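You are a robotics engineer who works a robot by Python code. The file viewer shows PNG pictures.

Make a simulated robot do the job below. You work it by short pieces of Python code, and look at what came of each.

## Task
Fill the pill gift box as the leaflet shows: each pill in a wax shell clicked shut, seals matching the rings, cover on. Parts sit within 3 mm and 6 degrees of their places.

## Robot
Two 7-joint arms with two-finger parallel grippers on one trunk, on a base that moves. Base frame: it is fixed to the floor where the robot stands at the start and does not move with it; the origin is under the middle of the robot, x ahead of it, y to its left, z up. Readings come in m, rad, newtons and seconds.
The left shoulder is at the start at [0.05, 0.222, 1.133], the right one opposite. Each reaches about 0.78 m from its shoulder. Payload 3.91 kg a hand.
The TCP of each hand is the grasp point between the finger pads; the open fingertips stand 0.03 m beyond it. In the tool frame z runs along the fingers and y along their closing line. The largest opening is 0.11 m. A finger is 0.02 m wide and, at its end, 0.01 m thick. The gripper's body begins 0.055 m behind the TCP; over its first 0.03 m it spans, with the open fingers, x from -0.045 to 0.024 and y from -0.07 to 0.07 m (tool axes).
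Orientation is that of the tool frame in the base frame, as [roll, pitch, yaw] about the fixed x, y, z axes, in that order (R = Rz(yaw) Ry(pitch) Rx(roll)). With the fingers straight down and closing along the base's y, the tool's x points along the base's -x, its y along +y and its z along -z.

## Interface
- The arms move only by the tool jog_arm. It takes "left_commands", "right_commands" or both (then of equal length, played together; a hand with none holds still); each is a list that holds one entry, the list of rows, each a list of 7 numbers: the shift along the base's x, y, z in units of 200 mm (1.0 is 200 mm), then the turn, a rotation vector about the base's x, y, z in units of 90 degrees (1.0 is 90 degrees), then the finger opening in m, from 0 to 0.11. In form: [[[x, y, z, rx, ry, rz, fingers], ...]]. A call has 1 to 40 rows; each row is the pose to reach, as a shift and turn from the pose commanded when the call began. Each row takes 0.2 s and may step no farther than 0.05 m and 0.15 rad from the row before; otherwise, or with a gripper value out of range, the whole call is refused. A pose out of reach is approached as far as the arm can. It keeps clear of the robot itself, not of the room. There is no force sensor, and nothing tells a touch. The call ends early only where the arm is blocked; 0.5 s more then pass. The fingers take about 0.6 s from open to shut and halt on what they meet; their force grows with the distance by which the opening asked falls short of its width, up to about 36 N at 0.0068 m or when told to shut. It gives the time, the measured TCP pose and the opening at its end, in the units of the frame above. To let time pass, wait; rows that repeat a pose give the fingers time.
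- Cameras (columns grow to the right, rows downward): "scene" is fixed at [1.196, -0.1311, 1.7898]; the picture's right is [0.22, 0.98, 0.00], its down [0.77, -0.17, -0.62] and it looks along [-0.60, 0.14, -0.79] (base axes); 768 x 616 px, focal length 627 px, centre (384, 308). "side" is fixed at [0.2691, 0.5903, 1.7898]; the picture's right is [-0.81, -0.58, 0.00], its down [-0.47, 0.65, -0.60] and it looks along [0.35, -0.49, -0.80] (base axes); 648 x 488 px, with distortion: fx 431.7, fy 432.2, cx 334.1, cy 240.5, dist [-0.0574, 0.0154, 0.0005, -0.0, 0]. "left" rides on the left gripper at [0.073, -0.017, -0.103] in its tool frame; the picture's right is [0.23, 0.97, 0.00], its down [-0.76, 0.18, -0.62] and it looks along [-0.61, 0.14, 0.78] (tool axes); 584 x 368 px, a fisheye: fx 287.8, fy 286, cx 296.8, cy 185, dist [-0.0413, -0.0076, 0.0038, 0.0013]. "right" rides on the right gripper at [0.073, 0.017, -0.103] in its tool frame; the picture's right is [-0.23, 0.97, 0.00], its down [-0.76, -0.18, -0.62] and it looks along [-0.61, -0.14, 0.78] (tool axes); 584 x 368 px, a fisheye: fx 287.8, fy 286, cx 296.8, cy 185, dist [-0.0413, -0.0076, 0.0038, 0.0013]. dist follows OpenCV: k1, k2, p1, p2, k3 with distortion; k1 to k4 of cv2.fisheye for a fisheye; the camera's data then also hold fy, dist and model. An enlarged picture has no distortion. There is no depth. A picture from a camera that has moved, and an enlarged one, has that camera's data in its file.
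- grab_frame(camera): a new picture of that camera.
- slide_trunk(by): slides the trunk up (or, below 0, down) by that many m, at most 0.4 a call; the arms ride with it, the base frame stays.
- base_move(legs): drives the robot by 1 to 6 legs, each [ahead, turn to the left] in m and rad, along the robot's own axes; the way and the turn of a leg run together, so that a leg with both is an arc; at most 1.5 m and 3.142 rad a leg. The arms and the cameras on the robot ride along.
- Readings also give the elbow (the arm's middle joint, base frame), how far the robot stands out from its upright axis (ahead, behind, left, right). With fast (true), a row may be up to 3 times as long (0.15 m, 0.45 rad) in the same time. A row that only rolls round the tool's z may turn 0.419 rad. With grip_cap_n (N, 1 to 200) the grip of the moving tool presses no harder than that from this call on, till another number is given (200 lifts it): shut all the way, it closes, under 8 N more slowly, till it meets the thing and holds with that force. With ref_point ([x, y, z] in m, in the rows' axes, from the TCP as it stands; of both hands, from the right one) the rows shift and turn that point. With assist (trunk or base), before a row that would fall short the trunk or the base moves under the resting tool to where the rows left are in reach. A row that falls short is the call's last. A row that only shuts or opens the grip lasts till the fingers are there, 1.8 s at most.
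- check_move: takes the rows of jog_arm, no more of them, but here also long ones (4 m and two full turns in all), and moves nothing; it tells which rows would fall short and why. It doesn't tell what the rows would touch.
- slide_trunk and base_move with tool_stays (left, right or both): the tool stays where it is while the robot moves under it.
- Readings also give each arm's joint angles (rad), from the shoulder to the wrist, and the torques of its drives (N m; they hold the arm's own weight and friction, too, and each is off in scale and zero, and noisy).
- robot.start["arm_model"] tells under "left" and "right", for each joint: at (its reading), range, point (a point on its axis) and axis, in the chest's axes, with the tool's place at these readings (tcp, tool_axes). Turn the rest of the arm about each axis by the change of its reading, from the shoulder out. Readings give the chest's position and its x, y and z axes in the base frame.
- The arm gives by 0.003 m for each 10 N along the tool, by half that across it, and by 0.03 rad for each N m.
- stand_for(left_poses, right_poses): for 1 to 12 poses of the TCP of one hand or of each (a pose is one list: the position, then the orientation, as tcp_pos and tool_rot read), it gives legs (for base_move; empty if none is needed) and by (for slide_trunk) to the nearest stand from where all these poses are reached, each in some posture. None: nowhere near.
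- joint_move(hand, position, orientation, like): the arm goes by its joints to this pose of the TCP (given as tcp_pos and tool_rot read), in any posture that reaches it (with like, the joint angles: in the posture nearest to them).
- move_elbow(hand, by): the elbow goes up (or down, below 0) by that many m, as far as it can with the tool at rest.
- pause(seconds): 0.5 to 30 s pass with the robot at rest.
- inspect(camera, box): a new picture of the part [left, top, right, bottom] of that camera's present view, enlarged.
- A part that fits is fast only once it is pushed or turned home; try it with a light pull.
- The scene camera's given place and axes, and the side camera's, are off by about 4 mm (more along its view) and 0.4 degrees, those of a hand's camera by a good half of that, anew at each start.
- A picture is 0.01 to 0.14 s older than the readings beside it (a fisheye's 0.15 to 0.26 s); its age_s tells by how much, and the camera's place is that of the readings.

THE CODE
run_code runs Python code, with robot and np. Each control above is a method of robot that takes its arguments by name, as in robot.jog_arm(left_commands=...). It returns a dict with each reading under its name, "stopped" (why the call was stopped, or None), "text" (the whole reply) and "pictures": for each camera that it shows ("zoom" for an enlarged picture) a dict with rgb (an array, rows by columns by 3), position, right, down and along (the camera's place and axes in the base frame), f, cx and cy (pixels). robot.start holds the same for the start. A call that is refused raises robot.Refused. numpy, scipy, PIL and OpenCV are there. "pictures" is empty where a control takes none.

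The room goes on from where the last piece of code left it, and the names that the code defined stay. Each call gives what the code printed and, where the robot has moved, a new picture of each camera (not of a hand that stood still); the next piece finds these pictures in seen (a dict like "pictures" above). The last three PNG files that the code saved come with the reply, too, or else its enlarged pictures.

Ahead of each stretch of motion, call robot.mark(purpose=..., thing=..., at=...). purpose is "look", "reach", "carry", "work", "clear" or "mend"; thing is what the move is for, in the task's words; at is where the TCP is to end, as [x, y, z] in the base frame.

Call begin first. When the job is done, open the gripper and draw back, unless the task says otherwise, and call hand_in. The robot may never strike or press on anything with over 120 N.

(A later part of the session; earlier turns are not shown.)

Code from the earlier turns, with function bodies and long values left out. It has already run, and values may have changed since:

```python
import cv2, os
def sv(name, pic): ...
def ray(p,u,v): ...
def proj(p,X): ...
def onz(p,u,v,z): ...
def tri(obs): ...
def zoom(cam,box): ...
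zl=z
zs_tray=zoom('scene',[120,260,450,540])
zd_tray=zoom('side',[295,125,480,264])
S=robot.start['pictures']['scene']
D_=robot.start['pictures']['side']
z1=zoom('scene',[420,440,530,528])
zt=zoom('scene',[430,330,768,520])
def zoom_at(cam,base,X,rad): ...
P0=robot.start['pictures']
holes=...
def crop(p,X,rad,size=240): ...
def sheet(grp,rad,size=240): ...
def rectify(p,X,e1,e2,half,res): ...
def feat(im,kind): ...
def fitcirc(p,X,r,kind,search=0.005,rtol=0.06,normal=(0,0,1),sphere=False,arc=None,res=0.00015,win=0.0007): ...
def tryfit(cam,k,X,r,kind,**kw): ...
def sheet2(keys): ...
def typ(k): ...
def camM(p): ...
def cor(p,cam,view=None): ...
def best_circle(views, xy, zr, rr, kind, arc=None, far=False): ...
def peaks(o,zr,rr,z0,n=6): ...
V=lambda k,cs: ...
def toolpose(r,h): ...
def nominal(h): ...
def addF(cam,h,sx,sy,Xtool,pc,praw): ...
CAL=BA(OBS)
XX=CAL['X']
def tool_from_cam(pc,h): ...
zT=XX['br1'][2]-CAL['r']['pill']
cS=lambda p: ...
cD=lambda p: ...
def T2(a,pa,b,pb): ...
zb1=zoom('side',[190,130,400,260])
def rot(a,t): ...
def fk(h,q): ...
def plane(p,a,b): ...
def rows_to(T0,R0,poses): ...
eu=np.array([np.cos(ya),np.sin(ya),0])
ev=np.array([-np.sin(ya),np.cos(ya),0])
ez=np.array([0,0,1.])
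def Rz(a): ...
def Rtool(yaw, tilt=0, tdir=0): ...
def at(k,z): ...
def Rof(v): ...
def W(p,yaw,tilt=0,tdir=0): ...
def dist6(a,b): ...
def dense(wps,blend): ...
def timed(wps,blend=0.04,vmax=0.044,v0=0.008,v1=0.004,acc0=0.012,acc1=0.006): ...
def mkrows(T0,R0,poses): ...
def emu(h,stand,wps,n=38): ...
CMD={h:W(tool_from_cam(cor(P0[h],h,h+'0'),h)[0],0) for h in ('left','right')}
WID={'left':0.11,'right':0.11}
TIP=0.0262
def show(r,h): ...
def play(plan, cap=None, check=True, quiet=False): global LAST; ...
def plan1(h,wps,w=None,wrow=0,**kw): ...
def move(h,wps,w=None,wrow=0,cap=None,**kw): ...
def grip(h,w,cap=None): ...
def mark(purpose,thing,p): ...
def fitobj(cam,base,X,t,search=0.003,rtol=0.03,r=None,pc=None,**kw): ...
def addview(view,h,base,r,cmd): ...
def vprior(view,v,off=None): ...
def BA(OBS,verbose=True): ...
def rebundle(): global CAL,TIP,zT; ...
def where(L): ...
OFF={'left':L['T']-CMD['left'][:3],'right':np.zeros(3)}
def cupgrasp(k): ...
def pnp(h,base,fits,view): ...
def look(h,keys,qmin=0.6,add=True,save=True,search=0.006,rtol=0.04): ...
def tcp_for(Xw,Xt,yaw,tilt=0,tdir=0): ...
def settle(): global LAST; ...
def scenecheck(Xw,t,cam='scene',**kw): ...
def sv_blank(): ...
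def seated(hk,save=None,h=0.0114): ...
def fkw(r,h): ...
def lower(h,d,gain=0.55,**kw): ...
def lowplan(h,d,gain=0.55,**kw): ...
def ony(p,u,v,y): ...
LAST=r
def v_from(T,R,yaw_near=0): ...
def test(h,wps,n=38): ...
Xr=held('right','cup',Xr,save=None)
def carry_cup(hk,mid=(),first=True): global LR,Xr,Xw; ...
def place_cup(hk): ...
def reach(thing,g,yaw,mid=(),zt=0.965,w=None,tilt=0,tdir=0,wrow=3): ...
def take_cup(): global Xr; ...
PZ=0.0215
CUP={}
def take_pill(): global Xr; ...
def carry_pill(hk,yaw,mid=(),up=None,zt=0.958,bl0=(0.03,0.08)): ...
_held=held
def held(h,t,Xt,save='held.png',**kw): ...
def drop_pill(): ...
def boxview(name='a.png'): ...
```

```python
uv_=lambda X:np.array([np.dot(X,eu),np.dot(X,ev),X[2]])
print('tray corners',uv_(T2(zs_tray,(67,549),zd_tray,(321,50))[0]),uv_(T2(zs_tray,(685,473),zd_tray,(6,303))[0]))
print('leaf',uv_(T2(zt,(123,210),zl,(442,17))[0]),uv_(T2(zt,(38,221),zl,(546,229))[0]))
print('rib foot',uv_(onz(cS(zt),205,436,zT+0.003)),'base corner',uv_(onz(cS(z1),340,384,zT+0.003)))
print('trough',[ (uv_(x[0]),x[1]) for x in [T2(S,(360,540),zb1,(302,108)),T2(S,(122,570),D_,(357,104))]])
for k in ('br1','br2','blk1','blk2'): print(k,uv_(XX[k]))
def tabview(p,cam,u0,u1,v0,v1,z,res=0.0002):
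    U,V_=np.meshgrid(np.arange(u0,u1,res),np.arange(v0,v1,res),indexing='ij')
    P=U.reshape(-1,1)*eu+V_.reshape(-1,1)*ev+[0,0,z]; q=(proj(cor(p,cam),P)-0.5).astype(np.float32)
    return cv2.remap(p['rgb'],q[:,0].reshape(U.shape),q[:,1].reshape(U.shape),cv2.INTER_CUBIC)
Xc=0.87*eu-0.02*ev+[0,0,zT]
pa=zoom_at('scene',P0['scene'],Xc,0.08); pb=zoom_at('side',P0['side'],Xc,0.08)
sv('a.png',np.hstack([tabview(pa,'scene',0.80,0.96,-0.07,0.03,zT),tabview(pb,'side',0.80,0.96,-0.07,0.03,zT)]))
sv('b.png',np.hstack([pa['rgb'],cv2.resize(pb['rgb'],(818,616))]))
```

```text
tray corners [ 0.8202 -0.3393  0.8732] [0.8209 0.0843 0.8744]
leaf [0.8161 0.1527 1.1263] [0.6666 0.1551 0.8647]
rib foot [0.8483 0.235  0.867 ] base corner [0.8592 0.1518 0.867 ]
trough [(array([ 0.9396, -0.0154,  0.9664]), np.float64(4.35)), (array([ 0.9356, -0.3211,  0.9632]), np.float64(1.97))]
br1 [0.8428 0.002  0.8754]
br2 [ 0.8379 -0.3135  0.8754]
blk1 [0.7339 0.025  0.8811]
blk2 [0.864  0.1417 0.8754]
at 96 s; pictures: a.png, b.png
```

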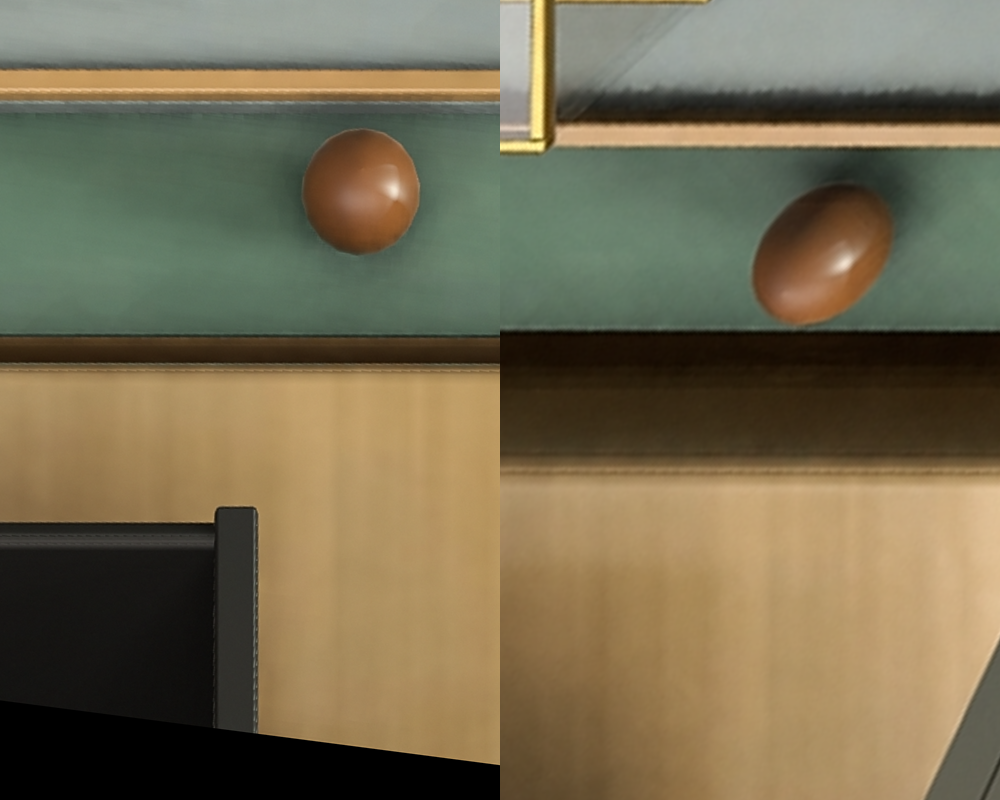

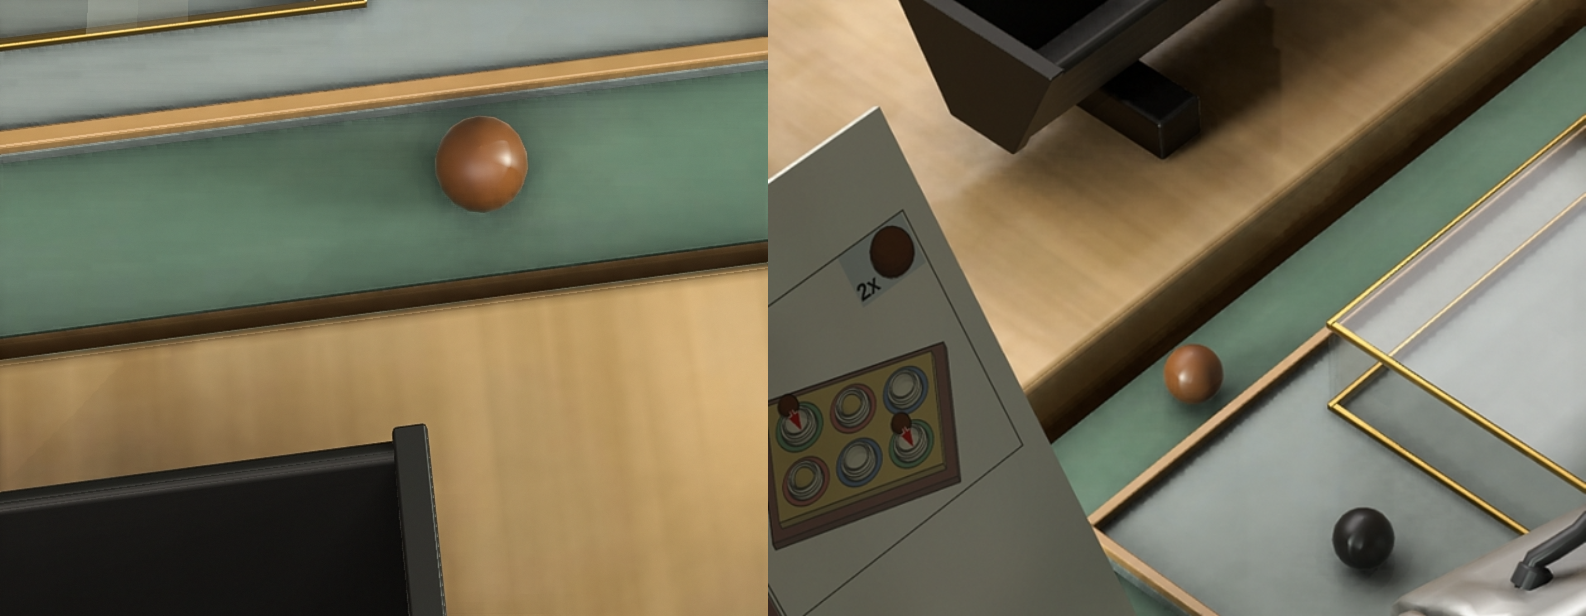

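```python
Tf,Rf,Pj=fkw(LAST,'right'); Aj=fk('right',LAST['right_joint angles'])[3]@np.array(LAST['chest axes'])
wr=Pj[5]; a6=Aj[5]; fa=(Pj[5]-Pj[3]); fa/=np.linalg.norm(fa); print(wr,a6,fa,Aj[4])
ims=[]
for cam in ('scene','side'):
    p=zoom_at(cam,P0[cam],wr-[0,0,0.05],0.13); pc=cor(p,cam); im=p['rgb'].copy()
    e1=np.cross(a6,ez);e1/=np.linalg.norm(e1);e2=np.cross(a6,e1); th=np.linspace(0,2*np.pi,40)
    for s,col in ((-0.035,(255,0,0)),(0.035,(0,255,0))):
        q=proj(pc,wr+s*a6+0.035*(np.outer(np.cos(th),e1)+np.outer(np.sin(th),e2))); cv2.polylines(im,[np.int32(q)],True,col,1)
    for zt_,rr_ in ((-0.12,0.035),):
        q=proj(pc,Tf+Rf@[0,0,zt_]+rr_*(np.outer(np.cos(th),Rf[:,0])+np.outer(np.sin(th),Rf[:,1]))); cv2.polylines(im,[np.int32(q)],True,(0,255,255),1)
    q=proj(pc,[Tf+Rf@np.array([x,y,-0.10]) for x,y in ((-0.024,-0.06),(0.024,-0.06),(0.024,0.06),(-0.024,0.06))]); cv2.polylines(im,[np.int32(q)],True,(255,0,255),1)
    q=proj(pc,[Tf+Rf@np.array([0.073,0.017,-0.103])]); cv2.circle(im,tuple(np.int32(q[0])),4,(255,255,0),-1)
    ims.append(im if cam=='scene' else cv2.resize(im,(818,616)))
sv('a.png',np.hstack(ims))
```

```text
[0.5922 0.3411 1.1215] [-0.9808  0.1954 -0.0048] [0.256  0.9663 0.0263] [0.1948 0.9793 0.0563]
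at 96 s; pictures: a.png
```

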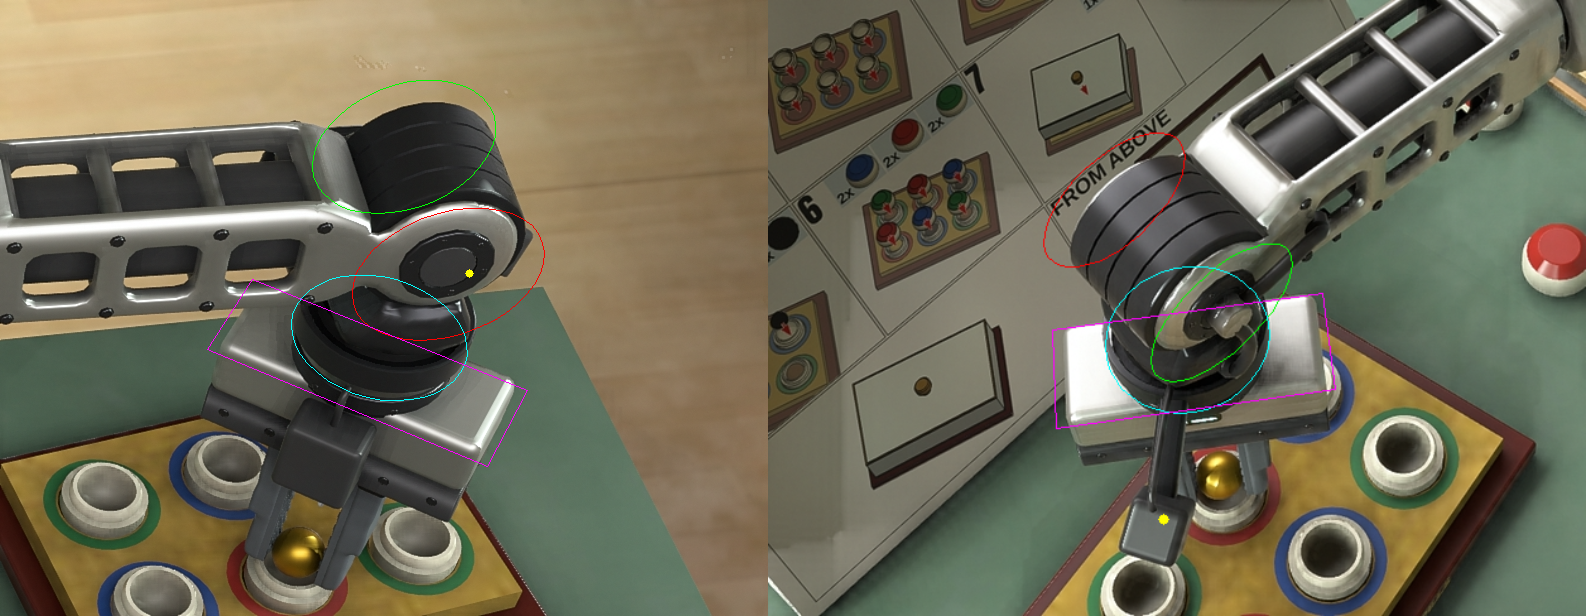

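```python
def boxpts(x,y,z,step=0.005):
    g=[np.linspace(a,b,max(2,int(np.ceil((b-a)/step))+1)) for a,b in (x,y,z)]
    P=np.stack(np.meshgrid(*g,indexing='ij'),-1).reshape(-1,3)
    m=np.zeros(len(P),bool)
    for j,(a,b) in enumerate((x,y,z)): m|=np.isclose(P[:,j],a)|np.isclose(P[:,j],b)
    return P[m]
def cyl(r,z0,z1,n=16):
    th=np.linspace(0,2*np.pi,n,endpoint=False); return np.vstack([np.c_[r*np.cos(th),r*np.sin(th),np.full(n,z)] for z in np.arange(z0,z1+1e-6,0.006)])
BODY=np.vstack([boxpts((-0.024,0.024),(-0.064,0.064),(-0.105,-0.055),0.008),boxpts((-0.045,-0.024),(-0.017,0.017),(-0.10,-0.055),0.008),cyl(0.037,-0.135,-0.105),cyl(0.03,-0.17,-0.135)])
CAMP=np.vstack([boxpts((0.058,0.098),(0.0,0.04),(-0.13,-0.088),0.008),boxpts((0.03,0.07),(0.002,0.022),(-0.13,-0.11),0.008)])
def fingers(w):
    F=np.vstack([boxpts((-0.0096,0.0096),(w/2,w/2+0.0085),(0.024,TIP),0.003),boxpts((-0.0096,0.0096),(w/2,w/2+0.0108),(-0.003,0.023),0.004),boxpts((-0.01,0.01),(w/2,w/2+0.015),(-0.055,-0.003),0.006)])
    return np.vstack([F,F*[1,-1,1]])
def shoulder():
    return np.array(LAST['chest position'])+np.array(LAST['chest axes']).T@[0.05,-0.2222,0]
def armpts(v,ez_):
    R=Rof(v); w=v[:3]-0.19*R[:,2]; s=shoulder(); d=w-s; Ld=np.linalg.norm(d); d/=Ld; Ld=min(Ld,0.586)
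    a=(0.2983**2-0.2888**2+Ld**2)/(2*Ld); rr=np.sqrt(max(0.2983**2-a*a,1e-6)); c=s+a*d
    e1=np.cross(d,ez);e1/=np.linalg.norm(e1);e2=np.cross(e1,d); sn=np.clip((ez_-c[2])/(rr*e2[2]),-0.75,0.75)
    el=c+rr*(np.sqrt(1-sn*sn)*e1+sn*e2); f=(w-el)/np.linalg.norm(w-el); a6=np.cross(f,R[:,2]);a6/=np.linalg.norm(a6); up=np.cross(f,a6)
    B=np.array([f,a6,up])
    return w+np.vstack([boxpts((-0.24,0.0),(-0.03,0.03),(-0.03,0.03),0.01),cyl(0.029,-0.03,0.03)[:,[0,2,1]],boxpts((-0.10,0.008),(0.03,0.046),(-0.012,0.012),0.008),boxpts((-0.35,-0.23),(-0.055,0.055),(-0.05,0.05),0.02)])@B
def dbox(P,lo,hi):
    q=np.maximum(np.array(lo)-P,P-np.array(hi)); return np.linalg.norm(np.maximum(q,0),axis=1)+np.minimum(q.max(1),0)
ENVB={'table':((0.36,-0.35,0),(0.867,0.60,zT)),'backtable':((0.878,-1,0.8),(1.6,0.30,0.883)),'tray':((0.405,-0.343,zT),(0.8228,0.088,zT+0.006)),'trayrim':((0.817,-0.343,zT),(0.8228,0.088,0.8745)),'trayrimL':((0.405,0.082,zT),(0.8228,0.088,0.8745)),
'cover':((0.648,-0.233,zT),(0.795,-0.021,0.9175)),'knob':((0.709,-0.139,0.9),(0.735,-0.113,0.94)),'trough':((0.93,-0.33,0.88),(1.03,-0.008,0.97)),'stand':((0.667,0.1518,zT),(0.8595,0.57,zT+0.0035)),'rib':((0.70,0.233,zT),(0.85,0.238,1.09))}
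def clear(v,w,elz=(1.08,1.2)):
    R=Rof(v); parts={'fing':v[:3]+fingers(w)@R.T,'body':v[:3]+BODY@R.T,'cam':v[:3]+CAMP@R.T,'arm':np.vstack([armpts(v,z) for z in elz])}
    out={}
    for pn,P in parts.items():
        Q=np.c_[P@eu,P@ev,P[:,2]]
        for k,(lo,hi) in ENVB.items(): out[pn,k]=dbox(Q,lo,hi).min()
        a=np.radians(29.75); s=(Q[:,0]-0.6666)*np.sin(a)+(Q[:,2]-0.8647)*np.cos(a); t=(Q[:,0]-0.6666)*np.cos(a)-(Q[:,2]-0.8647)*np.sin(a)
        out[pn,'leaflet']=dbox(np.c_[s,Q[:,1],t],(0,0.152,-0.001),(0.302,0.58,0.005)).min()
    return out
def pathclear(P,w,n=6,**kw):
    best={}
    for i,v in enumerate(P):
        for k,d in clear(v,w,**kw).items():
            if k not in best or d<best[k][0]: best[k]=(d,i)
    print(len(P),'rows;',[(k,round(float(d)*1e3,1),i) for k,(d,i) in sorted(best.items(),key=lambda a:a[1][0])[:n]])
def pillpose(k,yaw,tilt,tdir,Xt):
    G=W(XX[k],yaw,tilt,tdir); G[:3]=XX[k]-Rof(G)@np.array(Xt); return G
def back(G,d,up=0): 
    H=G.copy(); H[:3]+=-Rof(G)[:,2]*d+[0,0,up]; return H
YF=-185.5
G=pillpose('br1',YF,15,-5.5,[0,0,PZ]); c=CMD['right']
wp=[W([c[0],c[1],0.965],c[3]),W([0.61,0.0,0.98],-135),back(G,0.03,0.055),back(G,0.015,0.005)]
P=timed([c]+wp,blend=[(0.025,0.08),0.15,(0.08,0.04)]); pathclear(P,0.038); pathclear([G],0.038)
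G2_=pillpose('br2',YF,29,-5.5,[-0.0015,0,0.022]); pathclear([G2_],0.038)
for tu,tv in [(12,8),(12,10),(14,10),(12,12),(16,10)]:
  for ph in (0,8):
    G3=pillpose('blk2',YF+ph,np.hypot(tu,tv),-5.5+np.degrees(np.arctan2(tv,tu)),[0,0,0.0228]); print(tu,tv,ph,round(np.linalg.norm(G3[:3]-0.19*Rof(G3)[:,2]-shoulder()),3),end=' '); pathclear([G3],0.031,n=5)
```

```text
25 rows; [(('fing', 'trayrim'), 15.3, 24), (('fing', 'tray'), 19.3, 24), (('fing', 'table'), 23.5, 24), (('fing', 'cover'), 26.7, 24), (('fing', 'backtable'), 30.0, 24), (('cam', 'rib'), 38.3, 10)]
1 rows; [(('fing', 'table'), 4.0, 0), (('fing', 'trayrim'), 10.1, 0), (('fing', 'tray'), 11.2, 0), (('body', 'cover'), 21.0, 0), (('fing', 'backtable'), 24.6, 0), (('fing', 'cover'), 25.3, 0)]
1 rows; [(('fing', 'table'), 3.5, 0), (('fing', 'trayrim'), 5.5, 0), (('fing', 'tray'), 7.7, 0), (('body', 'cover'), 21.8, 0), (('fing', 'backtable'), 28.2, 0), (('fing', 'cover'), 47.3, 0)]
12 8 0 0.586 1 rows; [(('arm', 'leaflet'), -2.0, 0), (('fing', 'table'), 2.5, 0), (('fing', 'backtable'), 3.5, 0), (('fing', 'stand'), 4.4, 0), (('body', 'leaflet'), 22.4, 0)]
12 8 8 0.586 1 rows; [(('arm', 'leaflet'), -2.0, 0), (('fing', 'backtable'), 0.4, 0), (('fing', 'table'), 3.0, 0), (('fing', 'stand'), 3.8, 0), (('body', 'leaflet'), 23.1, 0)]
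12 10 0 0.585 1 rows; [(('fing', 'table'), 1.7, 0), (('fing', 'backtable'), 3.4, 0), (('fing', 'stand'), 5.0, 0), (('arm', 'leaflet'), 5.1, 0), (('body', 'leaflet'), 27.6, 0)]
12 10 8 0.585 1 rows; [(('fing', 'backtable'), 0.3, 0), (('fing', 'table'), 2.2, 0), (('fing', 'stand'), 4.3, 0), (('arm', 'leaflet'), 5.1, 0), (('body', 'leaflet'), 27.0, 0)]
14 10 0 0.578 1 rows; [(('fing', 'table'), 1.4, 0), (('arm', 'leaflet'), 2.8, 0), (('fing', 'backtable'), 3.3, 0), (('fing', 'stand'), 4.7, 0), (('body', 'leaflet'), 24.1, 0)]
14 10 8 0.578 1 rows; [(('fing', 'backtable'), 0.2, 0), (('fing', 'table'), 2.0, 0), (('arm', 'leaflet'), 2.8, 0), (('fing', 'stand'), 3.9, 0), (('body', 'leaflet'), 23.6, 0)]
12 12 0 0.583 1 rows; [(('fing', 'table'), 0.9, 0), (('fing', 'backtable'), 3.4, 0), (('fing', 'stand'), 5.5, 0), (('arm', 'leaflet'), 12.1, 0), (('body', 'leaflet'), 32.4, 0)]
12 12 8 0.583 1 rows; [(('fing', 'backtable'), 0.2, 0), (('fing', 'table'), 1.4, 0), (('fing', 'stand'), 4.8, 0), (('arm', 'leaflet'), 12.1, 0), (('body', 'leaflet'), 31.9, 0)]
16 10 0 0.572 1 rows; [(('arm', 'leaflet'), 0.1, 0), (('fing', 'table'), 1.1, 0), (('fing', 'backtable'), 3.2, 0), (('fing', 'stand'), 4.4, 0), (('body', 'leaflet'), 20.8, 0)]
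16 10 8 0.572 1 rows; [(('arm', 'leaflet'), 0.1, 0), (('fing', 'backtable'), 0.1, 0), (('fing', 'table'), 1.9, 0), (('fing', 'stand'), 3.6, 0), (('body', 'leaflet'), 20.8, 0)]
at 96 s; pictures: none, as the robot has not moved
```

```python
drop_pill()
OFF['right']=np.array([0.0,0.0002,0.0])
G=pillpose('br1',YF,15,-5.5,[0,0,PZ]); c=CMD['right']; G[:3]-=OFF['right']
wp=[W([c[0],c[1],0.965],c[3]),W([0.61,0.0,0.98],-135),back(G,0.03,0.05),G]
pl=plan1('right',wp,blend=[(0.025,0.08),0.15,(0.08,0.045)]); pathclear(pl[0],0.038)
mark('reach','brown pill',G)
play({'right':pl})
settle()
LR=look('right',['br1','blk1','R2'],qmin=0.5)
print('pill in tool mm',LR['R'].T@(XX['br1']-LR['T'])*1e3)
boxview()
```

```text
t=96.0 stop=None right tcp [0.5924 0.3406 0.931 ] err mm [ 1.  -0.2  0.9] rot mrad [-1.  -3.2 -0.2] w 0.0376 elbow [0.5193, 0.0624, 1.1138] q [1.206, 0.201, -1.22, 1.073, -2.019, 1.628, -0.979]
26 rows; [(('fing', 'table'), 4.0, 25), (('fing', 'trayrim'), 10.1, 25), (('fing', 'tray'), 11.2, 25), (('body', 'cover'), 20.9, 25), (('fing', 'backtable'), 24.6, 25), (('fing', 'cover'), 25.3, 25)]
t=101.6 stop=None right tcp [ 0.834  -0.0777  0.8982] err mm [0.4 0.8 2.1] rot mrad [-1.9 -4.   0.6] w 0.0376 elbow [0.519, -0.1792, 1.1162] q [0.92, 0.997, -0.885, 0.962, -2.054, 1.248, 0.567]
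blk1 weak 0.33
R2 weak 0.4
right17 view d [-0.5 -0.3  0.7 -0.4  0.4  0. ] res {'br1': (0.02, 0.14)}
 true tcp [ 0.8337 -0.0774  0.8982] minus cmd mm [0.17 1.03 2.05] rot mrad [-1.4 -4.   0.3]
pill in tool mm [-0.7101  0.8182 23.4574]
at 102 s; pictures: scene, right, side, fit.png, a.png
```

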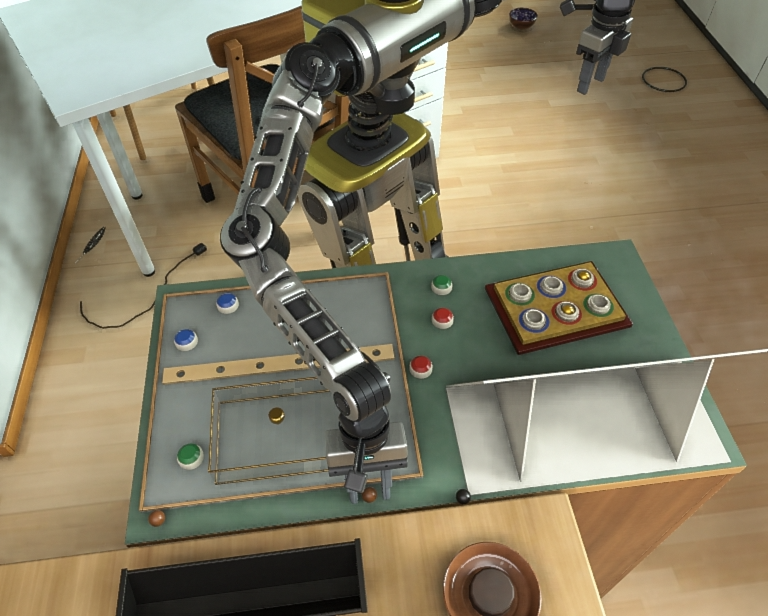

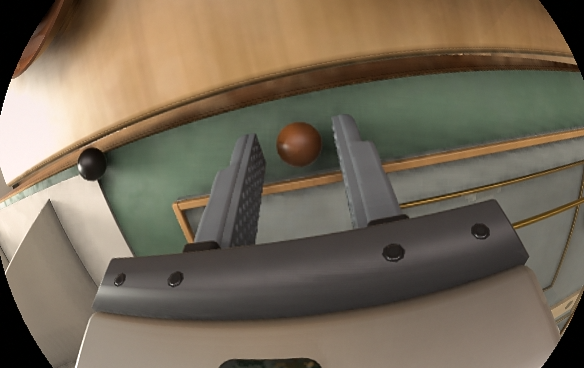

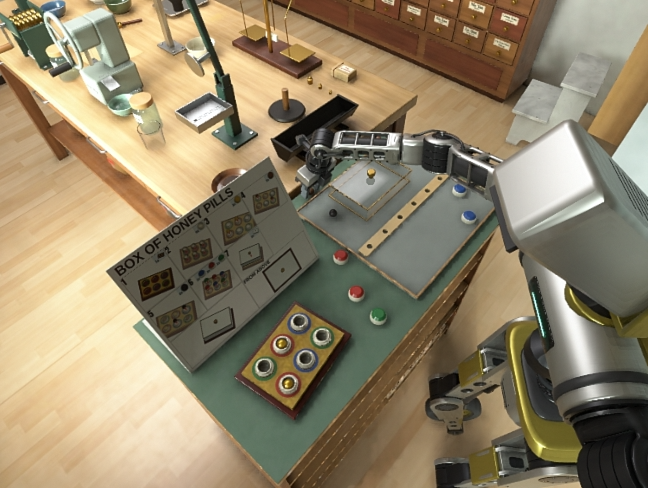

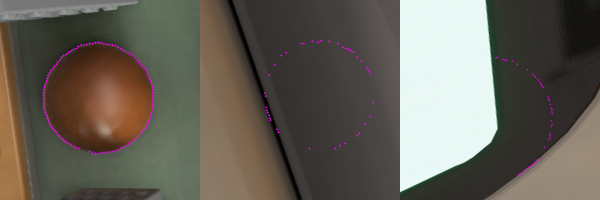

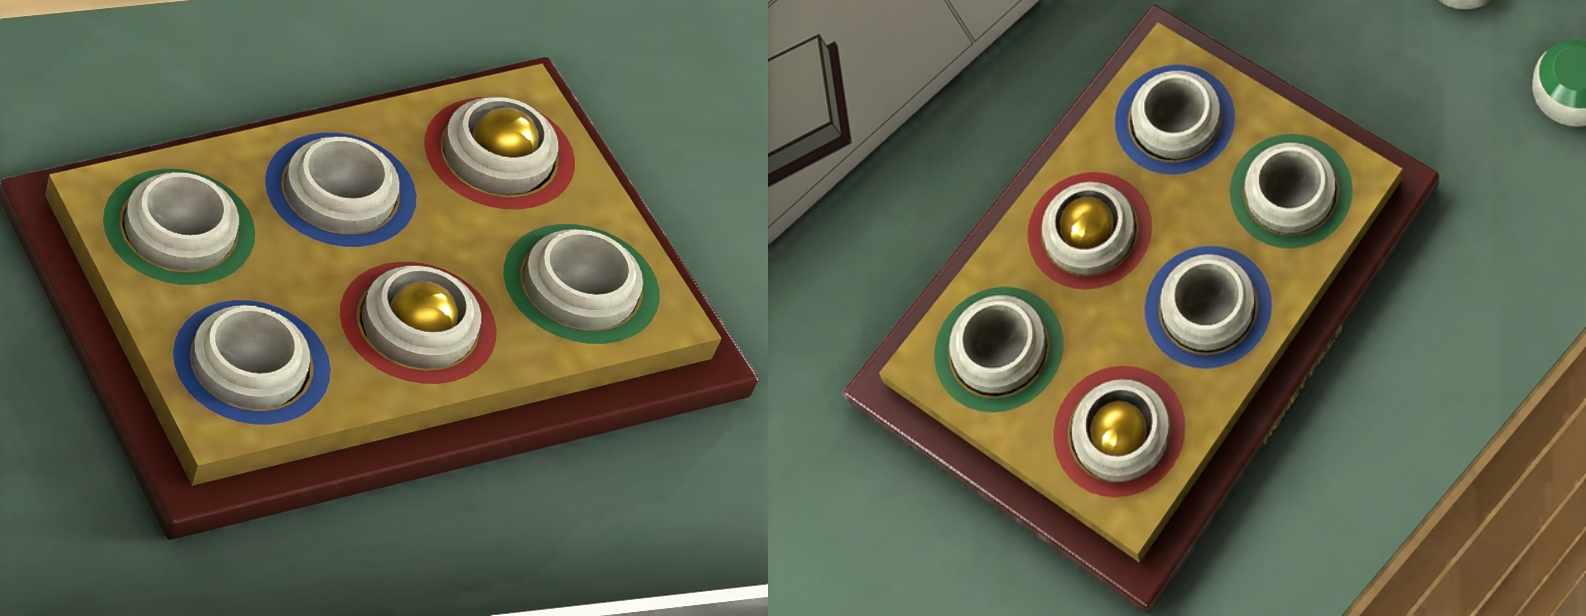

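```python
LR=look('right',['br1','blk2'],qmin=0.5,save=False)
pz=zoom_at('right',LR['base'],XX['blk2'],0.05); sv('c.png',pz)
c=CMD['right'].copy(); c[:3]+=[0.0002,-0.0004,-0.0018]
play({'right':(c[None],[WID['right']])})
take_pill()
```

```text
right18 view d [-0.5 -0.3  0.5 -0.4  0.4 -0.2] res {'br1': (0.04, 0.17), 'blk2': (0.05, 0.14)}
 true tcp [ 0.8338 -0.0774  0.8984] minus cmd mm [0.19 1.03 2.26] rot mrad [-1.3 -4.   0.5]
t=102.6 stop=None right tcp [ 0.8347 -0.0789  0.8958] err mm [ 0.9 -0.   1.5] rot mrad [-1.7 -2.   0.6] w 0.0376 elbow [0.5182, -0.1763, 1.1176] q [0.922, 0.993, -0.885, 0.951, -2.054, 1.246, 0.56]
t=104.0 stop=None right tcp [ 0.8347 -0.0786  0.8961] err mm [0.9 0.3 1.8] rot mrad [-1.9 -4.   0.6] w 0.0226 elbow [0.5182, -0.1763, 1.1176] q [0.923, 0.993, -0.885, 0.953, -2.054, 1.246, 0.562]
held in tool frame mm [-1.49 -0.03 22.43] q 0.73 rms 0.083
at 104 s; pictures: scene, right, side, c.png, b.png
```

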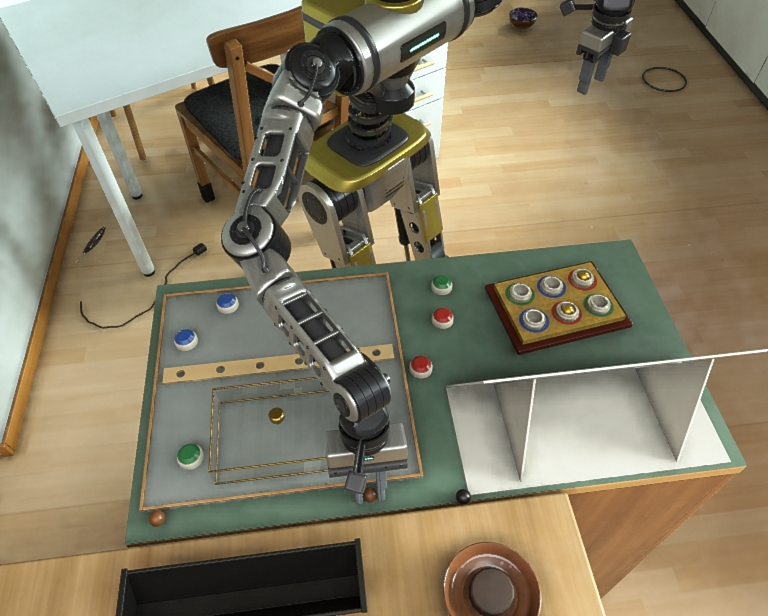

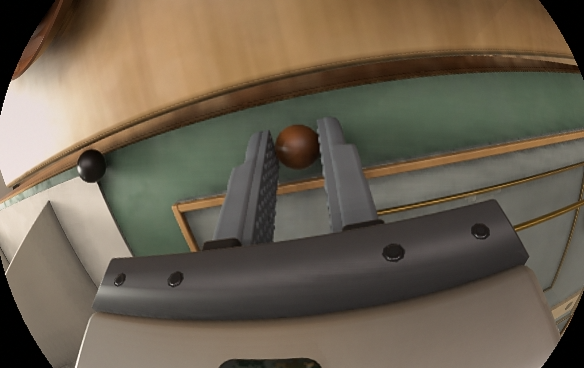

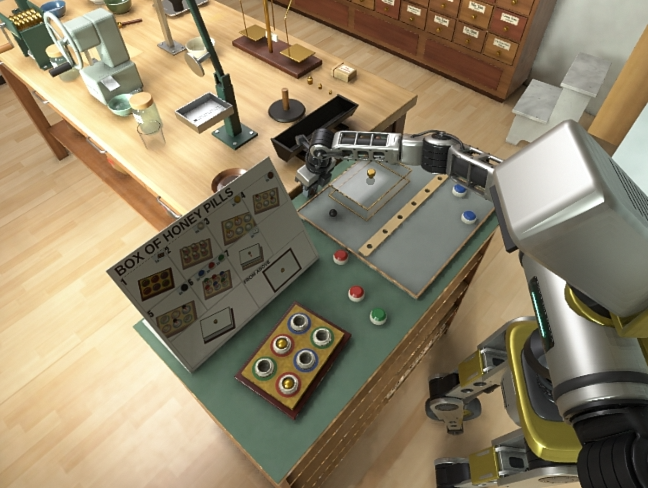

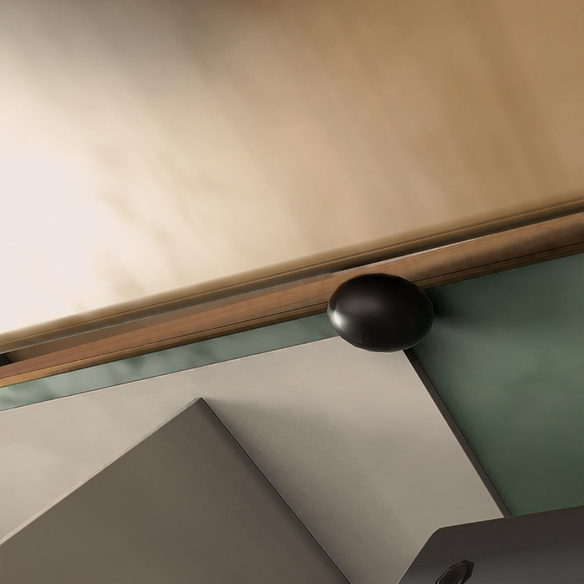

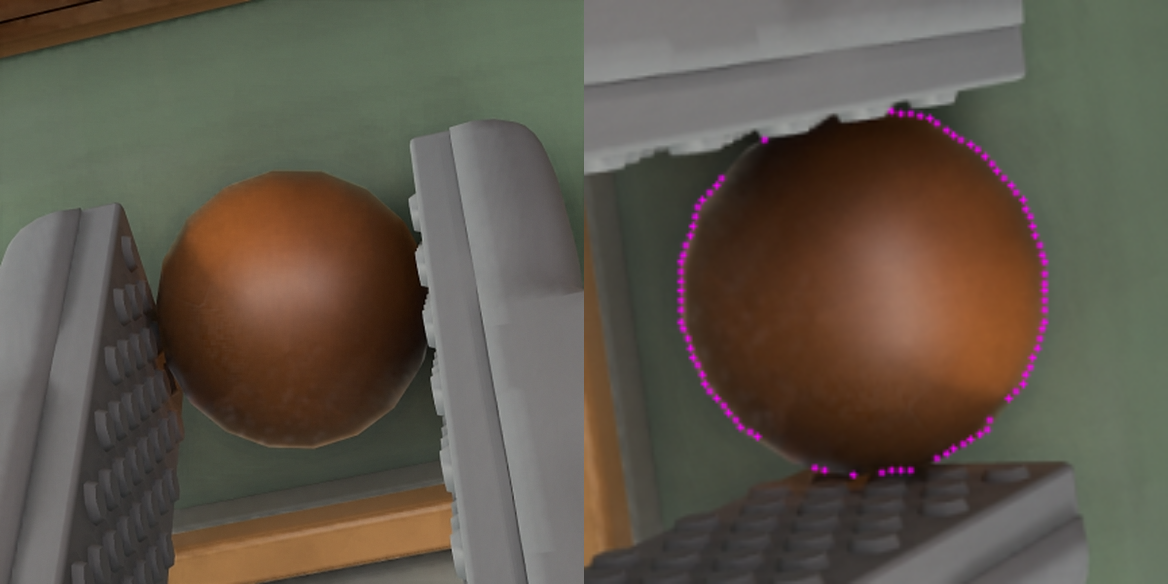

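```python
ENVB['rib']=((0.76,0.233,zT),(0.85,0.238,1.02))
def carry_pill(hk,yaw,up,mid=(),zt=0.96,bl=None,dry=False):
    o=OFF['right']
    T=tcp_for(CUP[hk],Xr,yaw); T[2]=CUP[hk][2]+TIP+0.002
    pl=plan1('right',list(up)+list(mid)+[W(np.r_[(T-o)[:2],zt],yaw),W(T-o,yaw)],blend=bl or [(0.04,0.08)]*len(up)+[0.15]*len(mid)+[(0.08,0.02)])
    pathclear(pl[0],0.023,n=8)
    if dry: return
    mark('carry','honey pill',T); play({'right':pl})
    settle()
    near=sorted(holes,key=lambda k:np.linalg.norm(XX[k]-XX[hk]))[:5]
    L=look('right',near,qmin=0.35,save=False)
    X=held('right','pill',Xr,save='b.png'); Xw=L['T']+L['R']@X
    d=Xw-CUP[hk]; print('pill minus cup rim mm',np.round(d*1e3,2)); return d
OFF['right']=np.array([0.0006,0.0,0.0008])
G=CMD['right'].copy()
d=carry_pill('g2',-170,[back(G,0.03,0.055)],[W([0.585,0.0,0.98],-175)])
```

```text
21 rows; [(('fing', 'trayrim'), 12.2, 0), (('fing', 'tray'), 14.6, 0), (('fing', 'table'), 15.6, 0), (('fing', 'backtable'), 25.6, 0), (('fing', 'cover'), 27.3, 0), (('body', 'cover'), 32.1, 0), (('cam', 'trough'), 52.7, 0), (('fing', 'trayrimL'), 59.8, 0)]
t=108.7 stop=None right tcp [0.591  0.4041 0.9309] err mm [1.1 0.4 1.8] rot mrad [-3.2  3.5 -5.5] w 0.0224 elbow [0.4731, 0.1419, 1.1365] q [1.297, -0.105, -1.22, 0.571, -2.032, 1.541, 1.044]
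r1 weak 0.32
right19 view d [ 0.1  0.7  0.1  0.1 -0.3 -1. ] res {'g2': (0.08, -0.04), 'r2': (0.07, 0.06), 'b1': (0.01, 0.07), 'b2': (0.08, 0.03)}
 true tcp [0.5901 0.404  0.9309] minus cmd mm [0.19 0.27 1.77] rot mrad [-3.3  3.3 -5.1]
held in tool frame mm [-0.94  0.07 21.58] q 0.53 rms 0.078
pill minus cup rim mm [0.08 0.19 7.94]
at 109 s; pictures: scene, right, side, b.png
```

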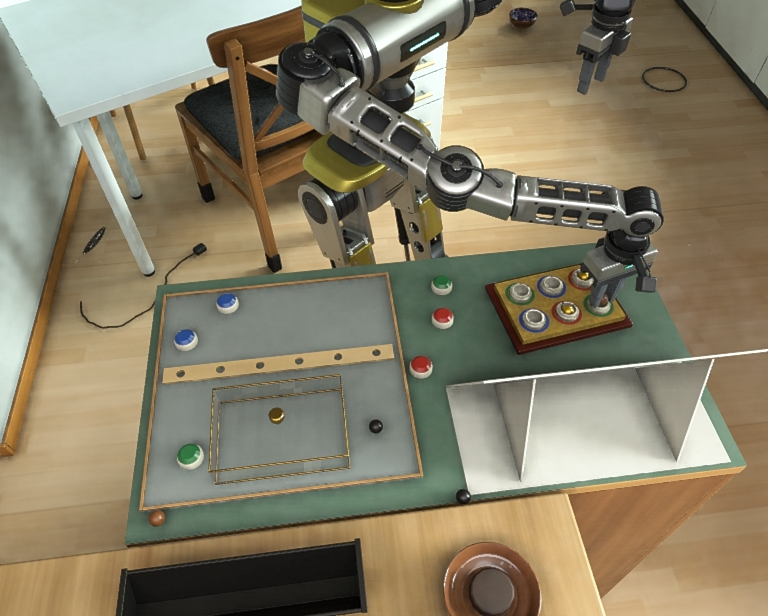

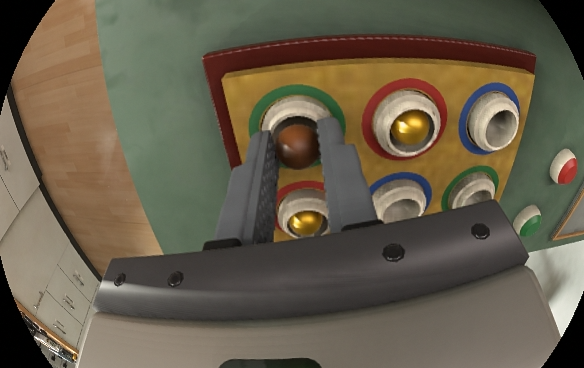

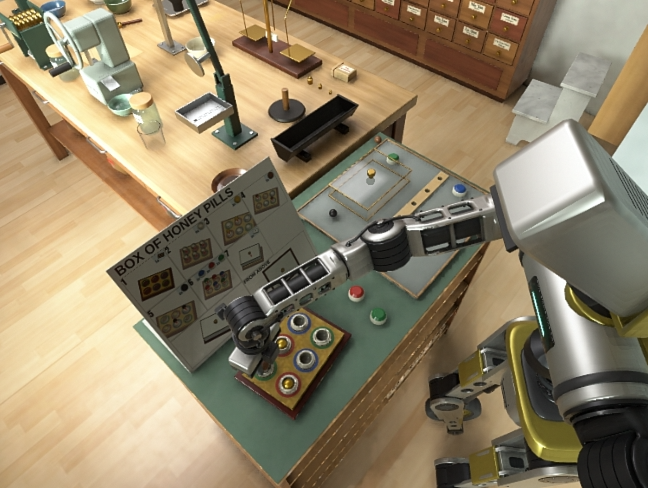

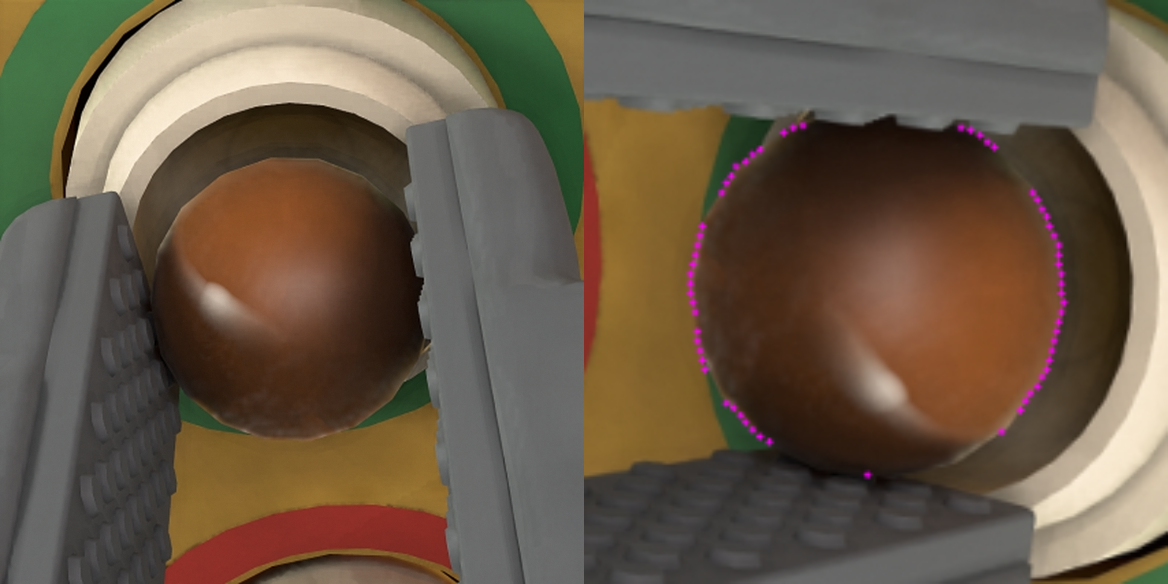

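```python
drop_pill()
OFF['right']=np.array([0.0004,0.0005,0.0012])
G=pillpose('br2',YF,29,-5.5,[-0.0012,0,0.0218]); c=CMD['right']; G[:3]-=OFF['right']
wp=[W([c[0],c[1],0.96],c[3]),W([0.59,0.0,0.99],-178,5,-5),back(G,0.035,0.05),G]
pl=plan1('right',wp,blend=[(0.025,0.08),0.2,(0.08,0.045)]); pathclear(pl[0],0.038,n=9)
mark('reach','brown pill',G)
play({'right':pl})
settle()
LR=look('right',['br2','G2'],qmin=0.5)
print('pill in tool mm',LR['R'].T@(XX['br2']-LR['T'])*1e3)
boxview()
```

```text
t=109.7 stop=None right tcp [0.5906 0.4042 0.9308] err mm [0.7 0.5 1.7] rot mrad [-3.3  3.5  3.5] w 0.0384 elbow [0.4731, 0.1419, 1.1365] q [1.297, -0.103, -1.22, 0.572, -2.032, 1.541, 1.037]
25 rows; [(('fing', 'table'), 2.0, 24), (('fing', 'trayrim'), 4.5, 24), (('fing', 'tray'), 6.6, 24), (('fing', 'knob'), 13.2, 15), (('body', 'cover'), 21.3, 24), (('fing', 'backtable'), 28.7, 24), (('fing', 'cover'), 30.8, 18), (('body', 'tray'), 50.1, 24), (('body', 'table'), 56.1, 24)]
t=115.2 stop=None right tcp [ 0.7934 -0.3921  0.8946] err mm [-0.7 -0.2  0.8] rot mrad [-1.2  2.3  0.2] w 0.0384 elbow [0.4571, -0.2788, 1.1747] q [0.754, 1.443, -1.377, 0.639, -0.913, 0.654, -0.368]
G2 weak 0.41
right20 view d [-1.3 -1.1 -0.1  0.1 -1.7  0.7] res {'br2': (0.06, 0.11)}
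 true tcp [ 0.7947 -0.391   0.8936] minus cmd mm [ 0.59  0.93 -0.26] rot mrad [-2.   2.1  1. ]
pill in tool mm [-0.5866  0.4158 20.4548]
at 116 s; pictures: scene, right, side, fit.png, a.png
```

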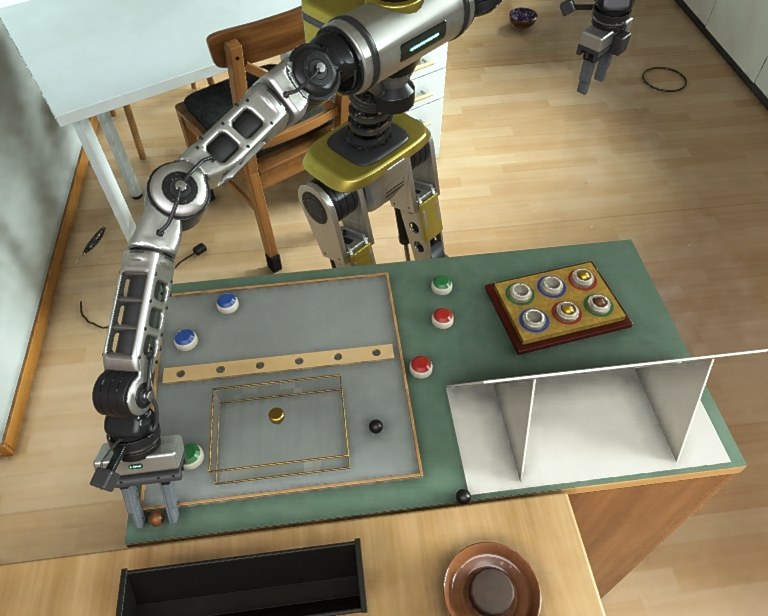

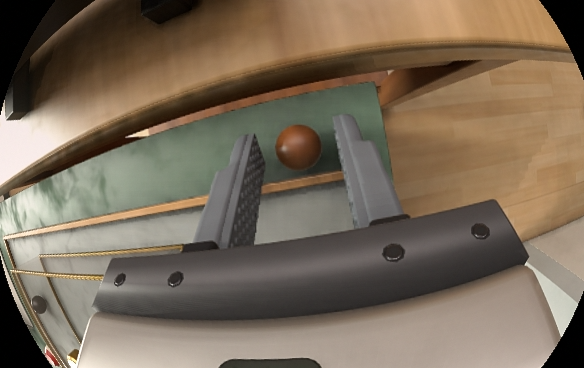

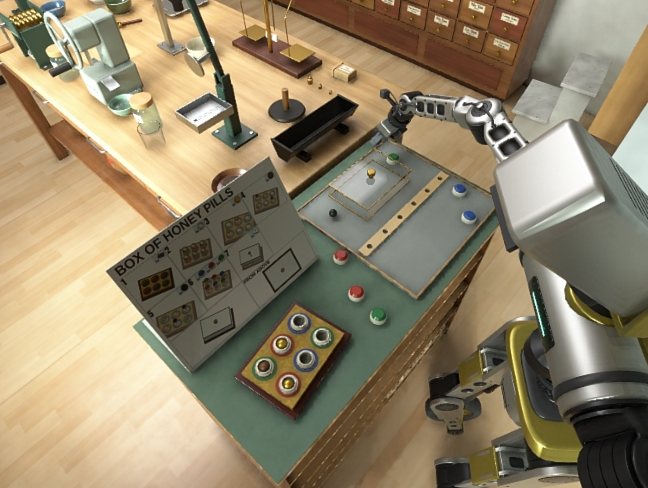

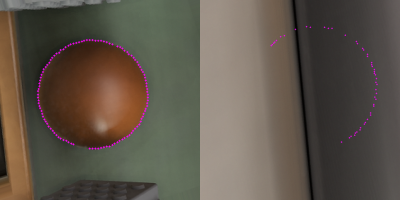

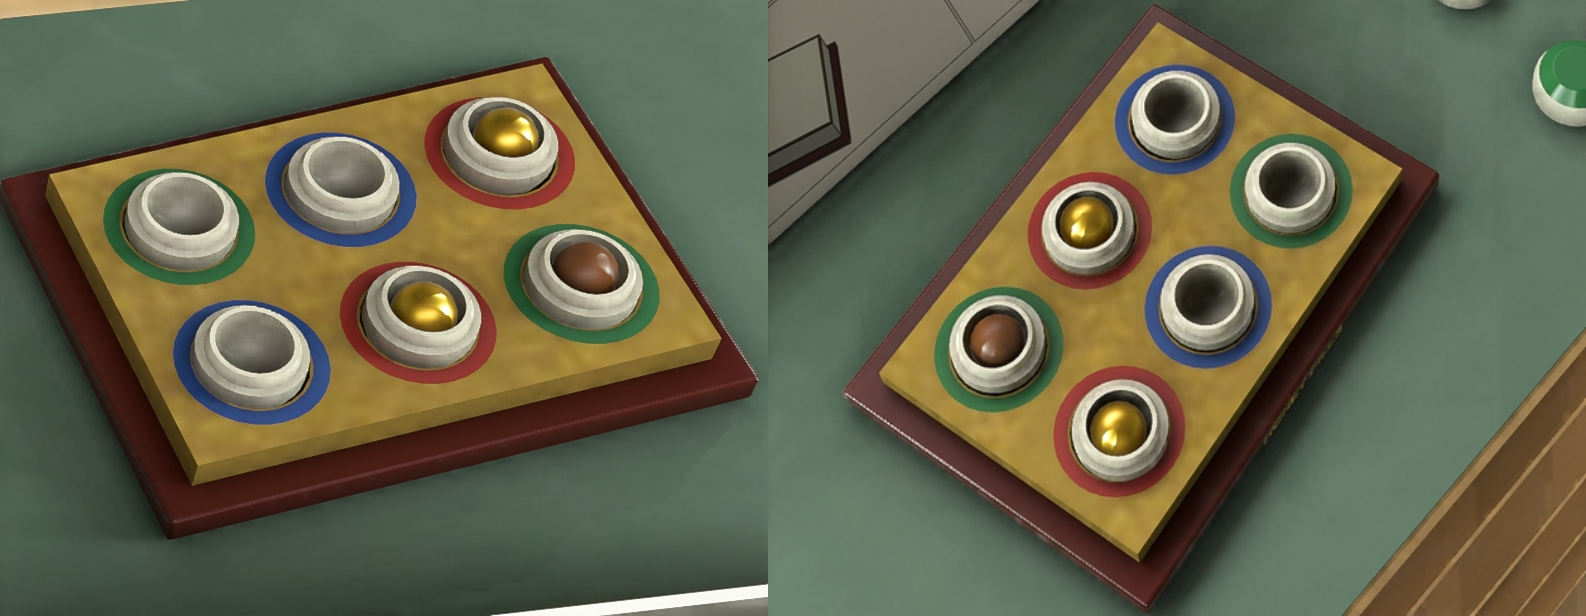

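```python
take_pill()
OFF['right']=np.array([0.0003,0.0004,0.0012])
G=CMD['right'].copy()
d=carry_pill('g1',-172,[back(G,0.04,0.062)],[W([0.60,-0.03,0.995],-178,6,-5)],bl=[(0.05,0.07),0.2,(0.08,0.02)])
```

```text
t=117.2 stop=None right tcp [ 0.7936 -0.3918  0.8944] err mm [-0.5  0.1  0.6] rot mrad [-1.2  2.3  0.2] w 0.0223 elbow [0.4588, -0.276, 1.1749] q [0.754, 1.442, -1.377, 0.637, -0.915, 0.654, -0.367]
held in tool frame mm [-0.78  0.13 20.53] q 0.76 rms 0.075
23 rows; [(('fing', 'trayrim'), 8.5, 0), (('fing', 'tray'), 11.8, 0), (('fing', 'table'), 15.4, 0), (('fing', 'knob'), 26.1, 6), (('body', 'cover'), 31.3, 0), (('fing', 'backtable'), 31.9, 0), (('fing', 'cover'), 45.8, 4), (('body', 'tray'), 63.6, 0)]
t=122.1 stop=None right tcp [0.5321 0.2735 0.9279] err mm [ 0.3  0.1 -0.8] rot mrad [-5.4 -1.8 -3.6] w 0.0223 elbow [0.5299, -0.0137, 1.091] q [1.082, 0.445, -1.22, 1.604, -2.007, 1.705, 1.494]
right21 view d [ 0.5 -0.9  0.2  0.1 -0.8 -0.3] res {'g1': (0.05, 0.0), 'b2': (0.11, 0.09), 'b1': (0.09, 0.06), 'r2': (0.05, 0.1), 'r1': (0.1, 0.09)}
 true tcp [0.5315 0.2729 0.9285] minus cmd mm [-0.26 -0.5  -0.23] rot mrad [-3.5 -0.8 -3.1]
held in tool frame mm [-0.8   0.11 20.74] q 0.52 rms 0.086
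pill minus cup rim mm [-0.57 -0.94  6.38]
at 123 s; pictures: scene, right, side, b.png
```

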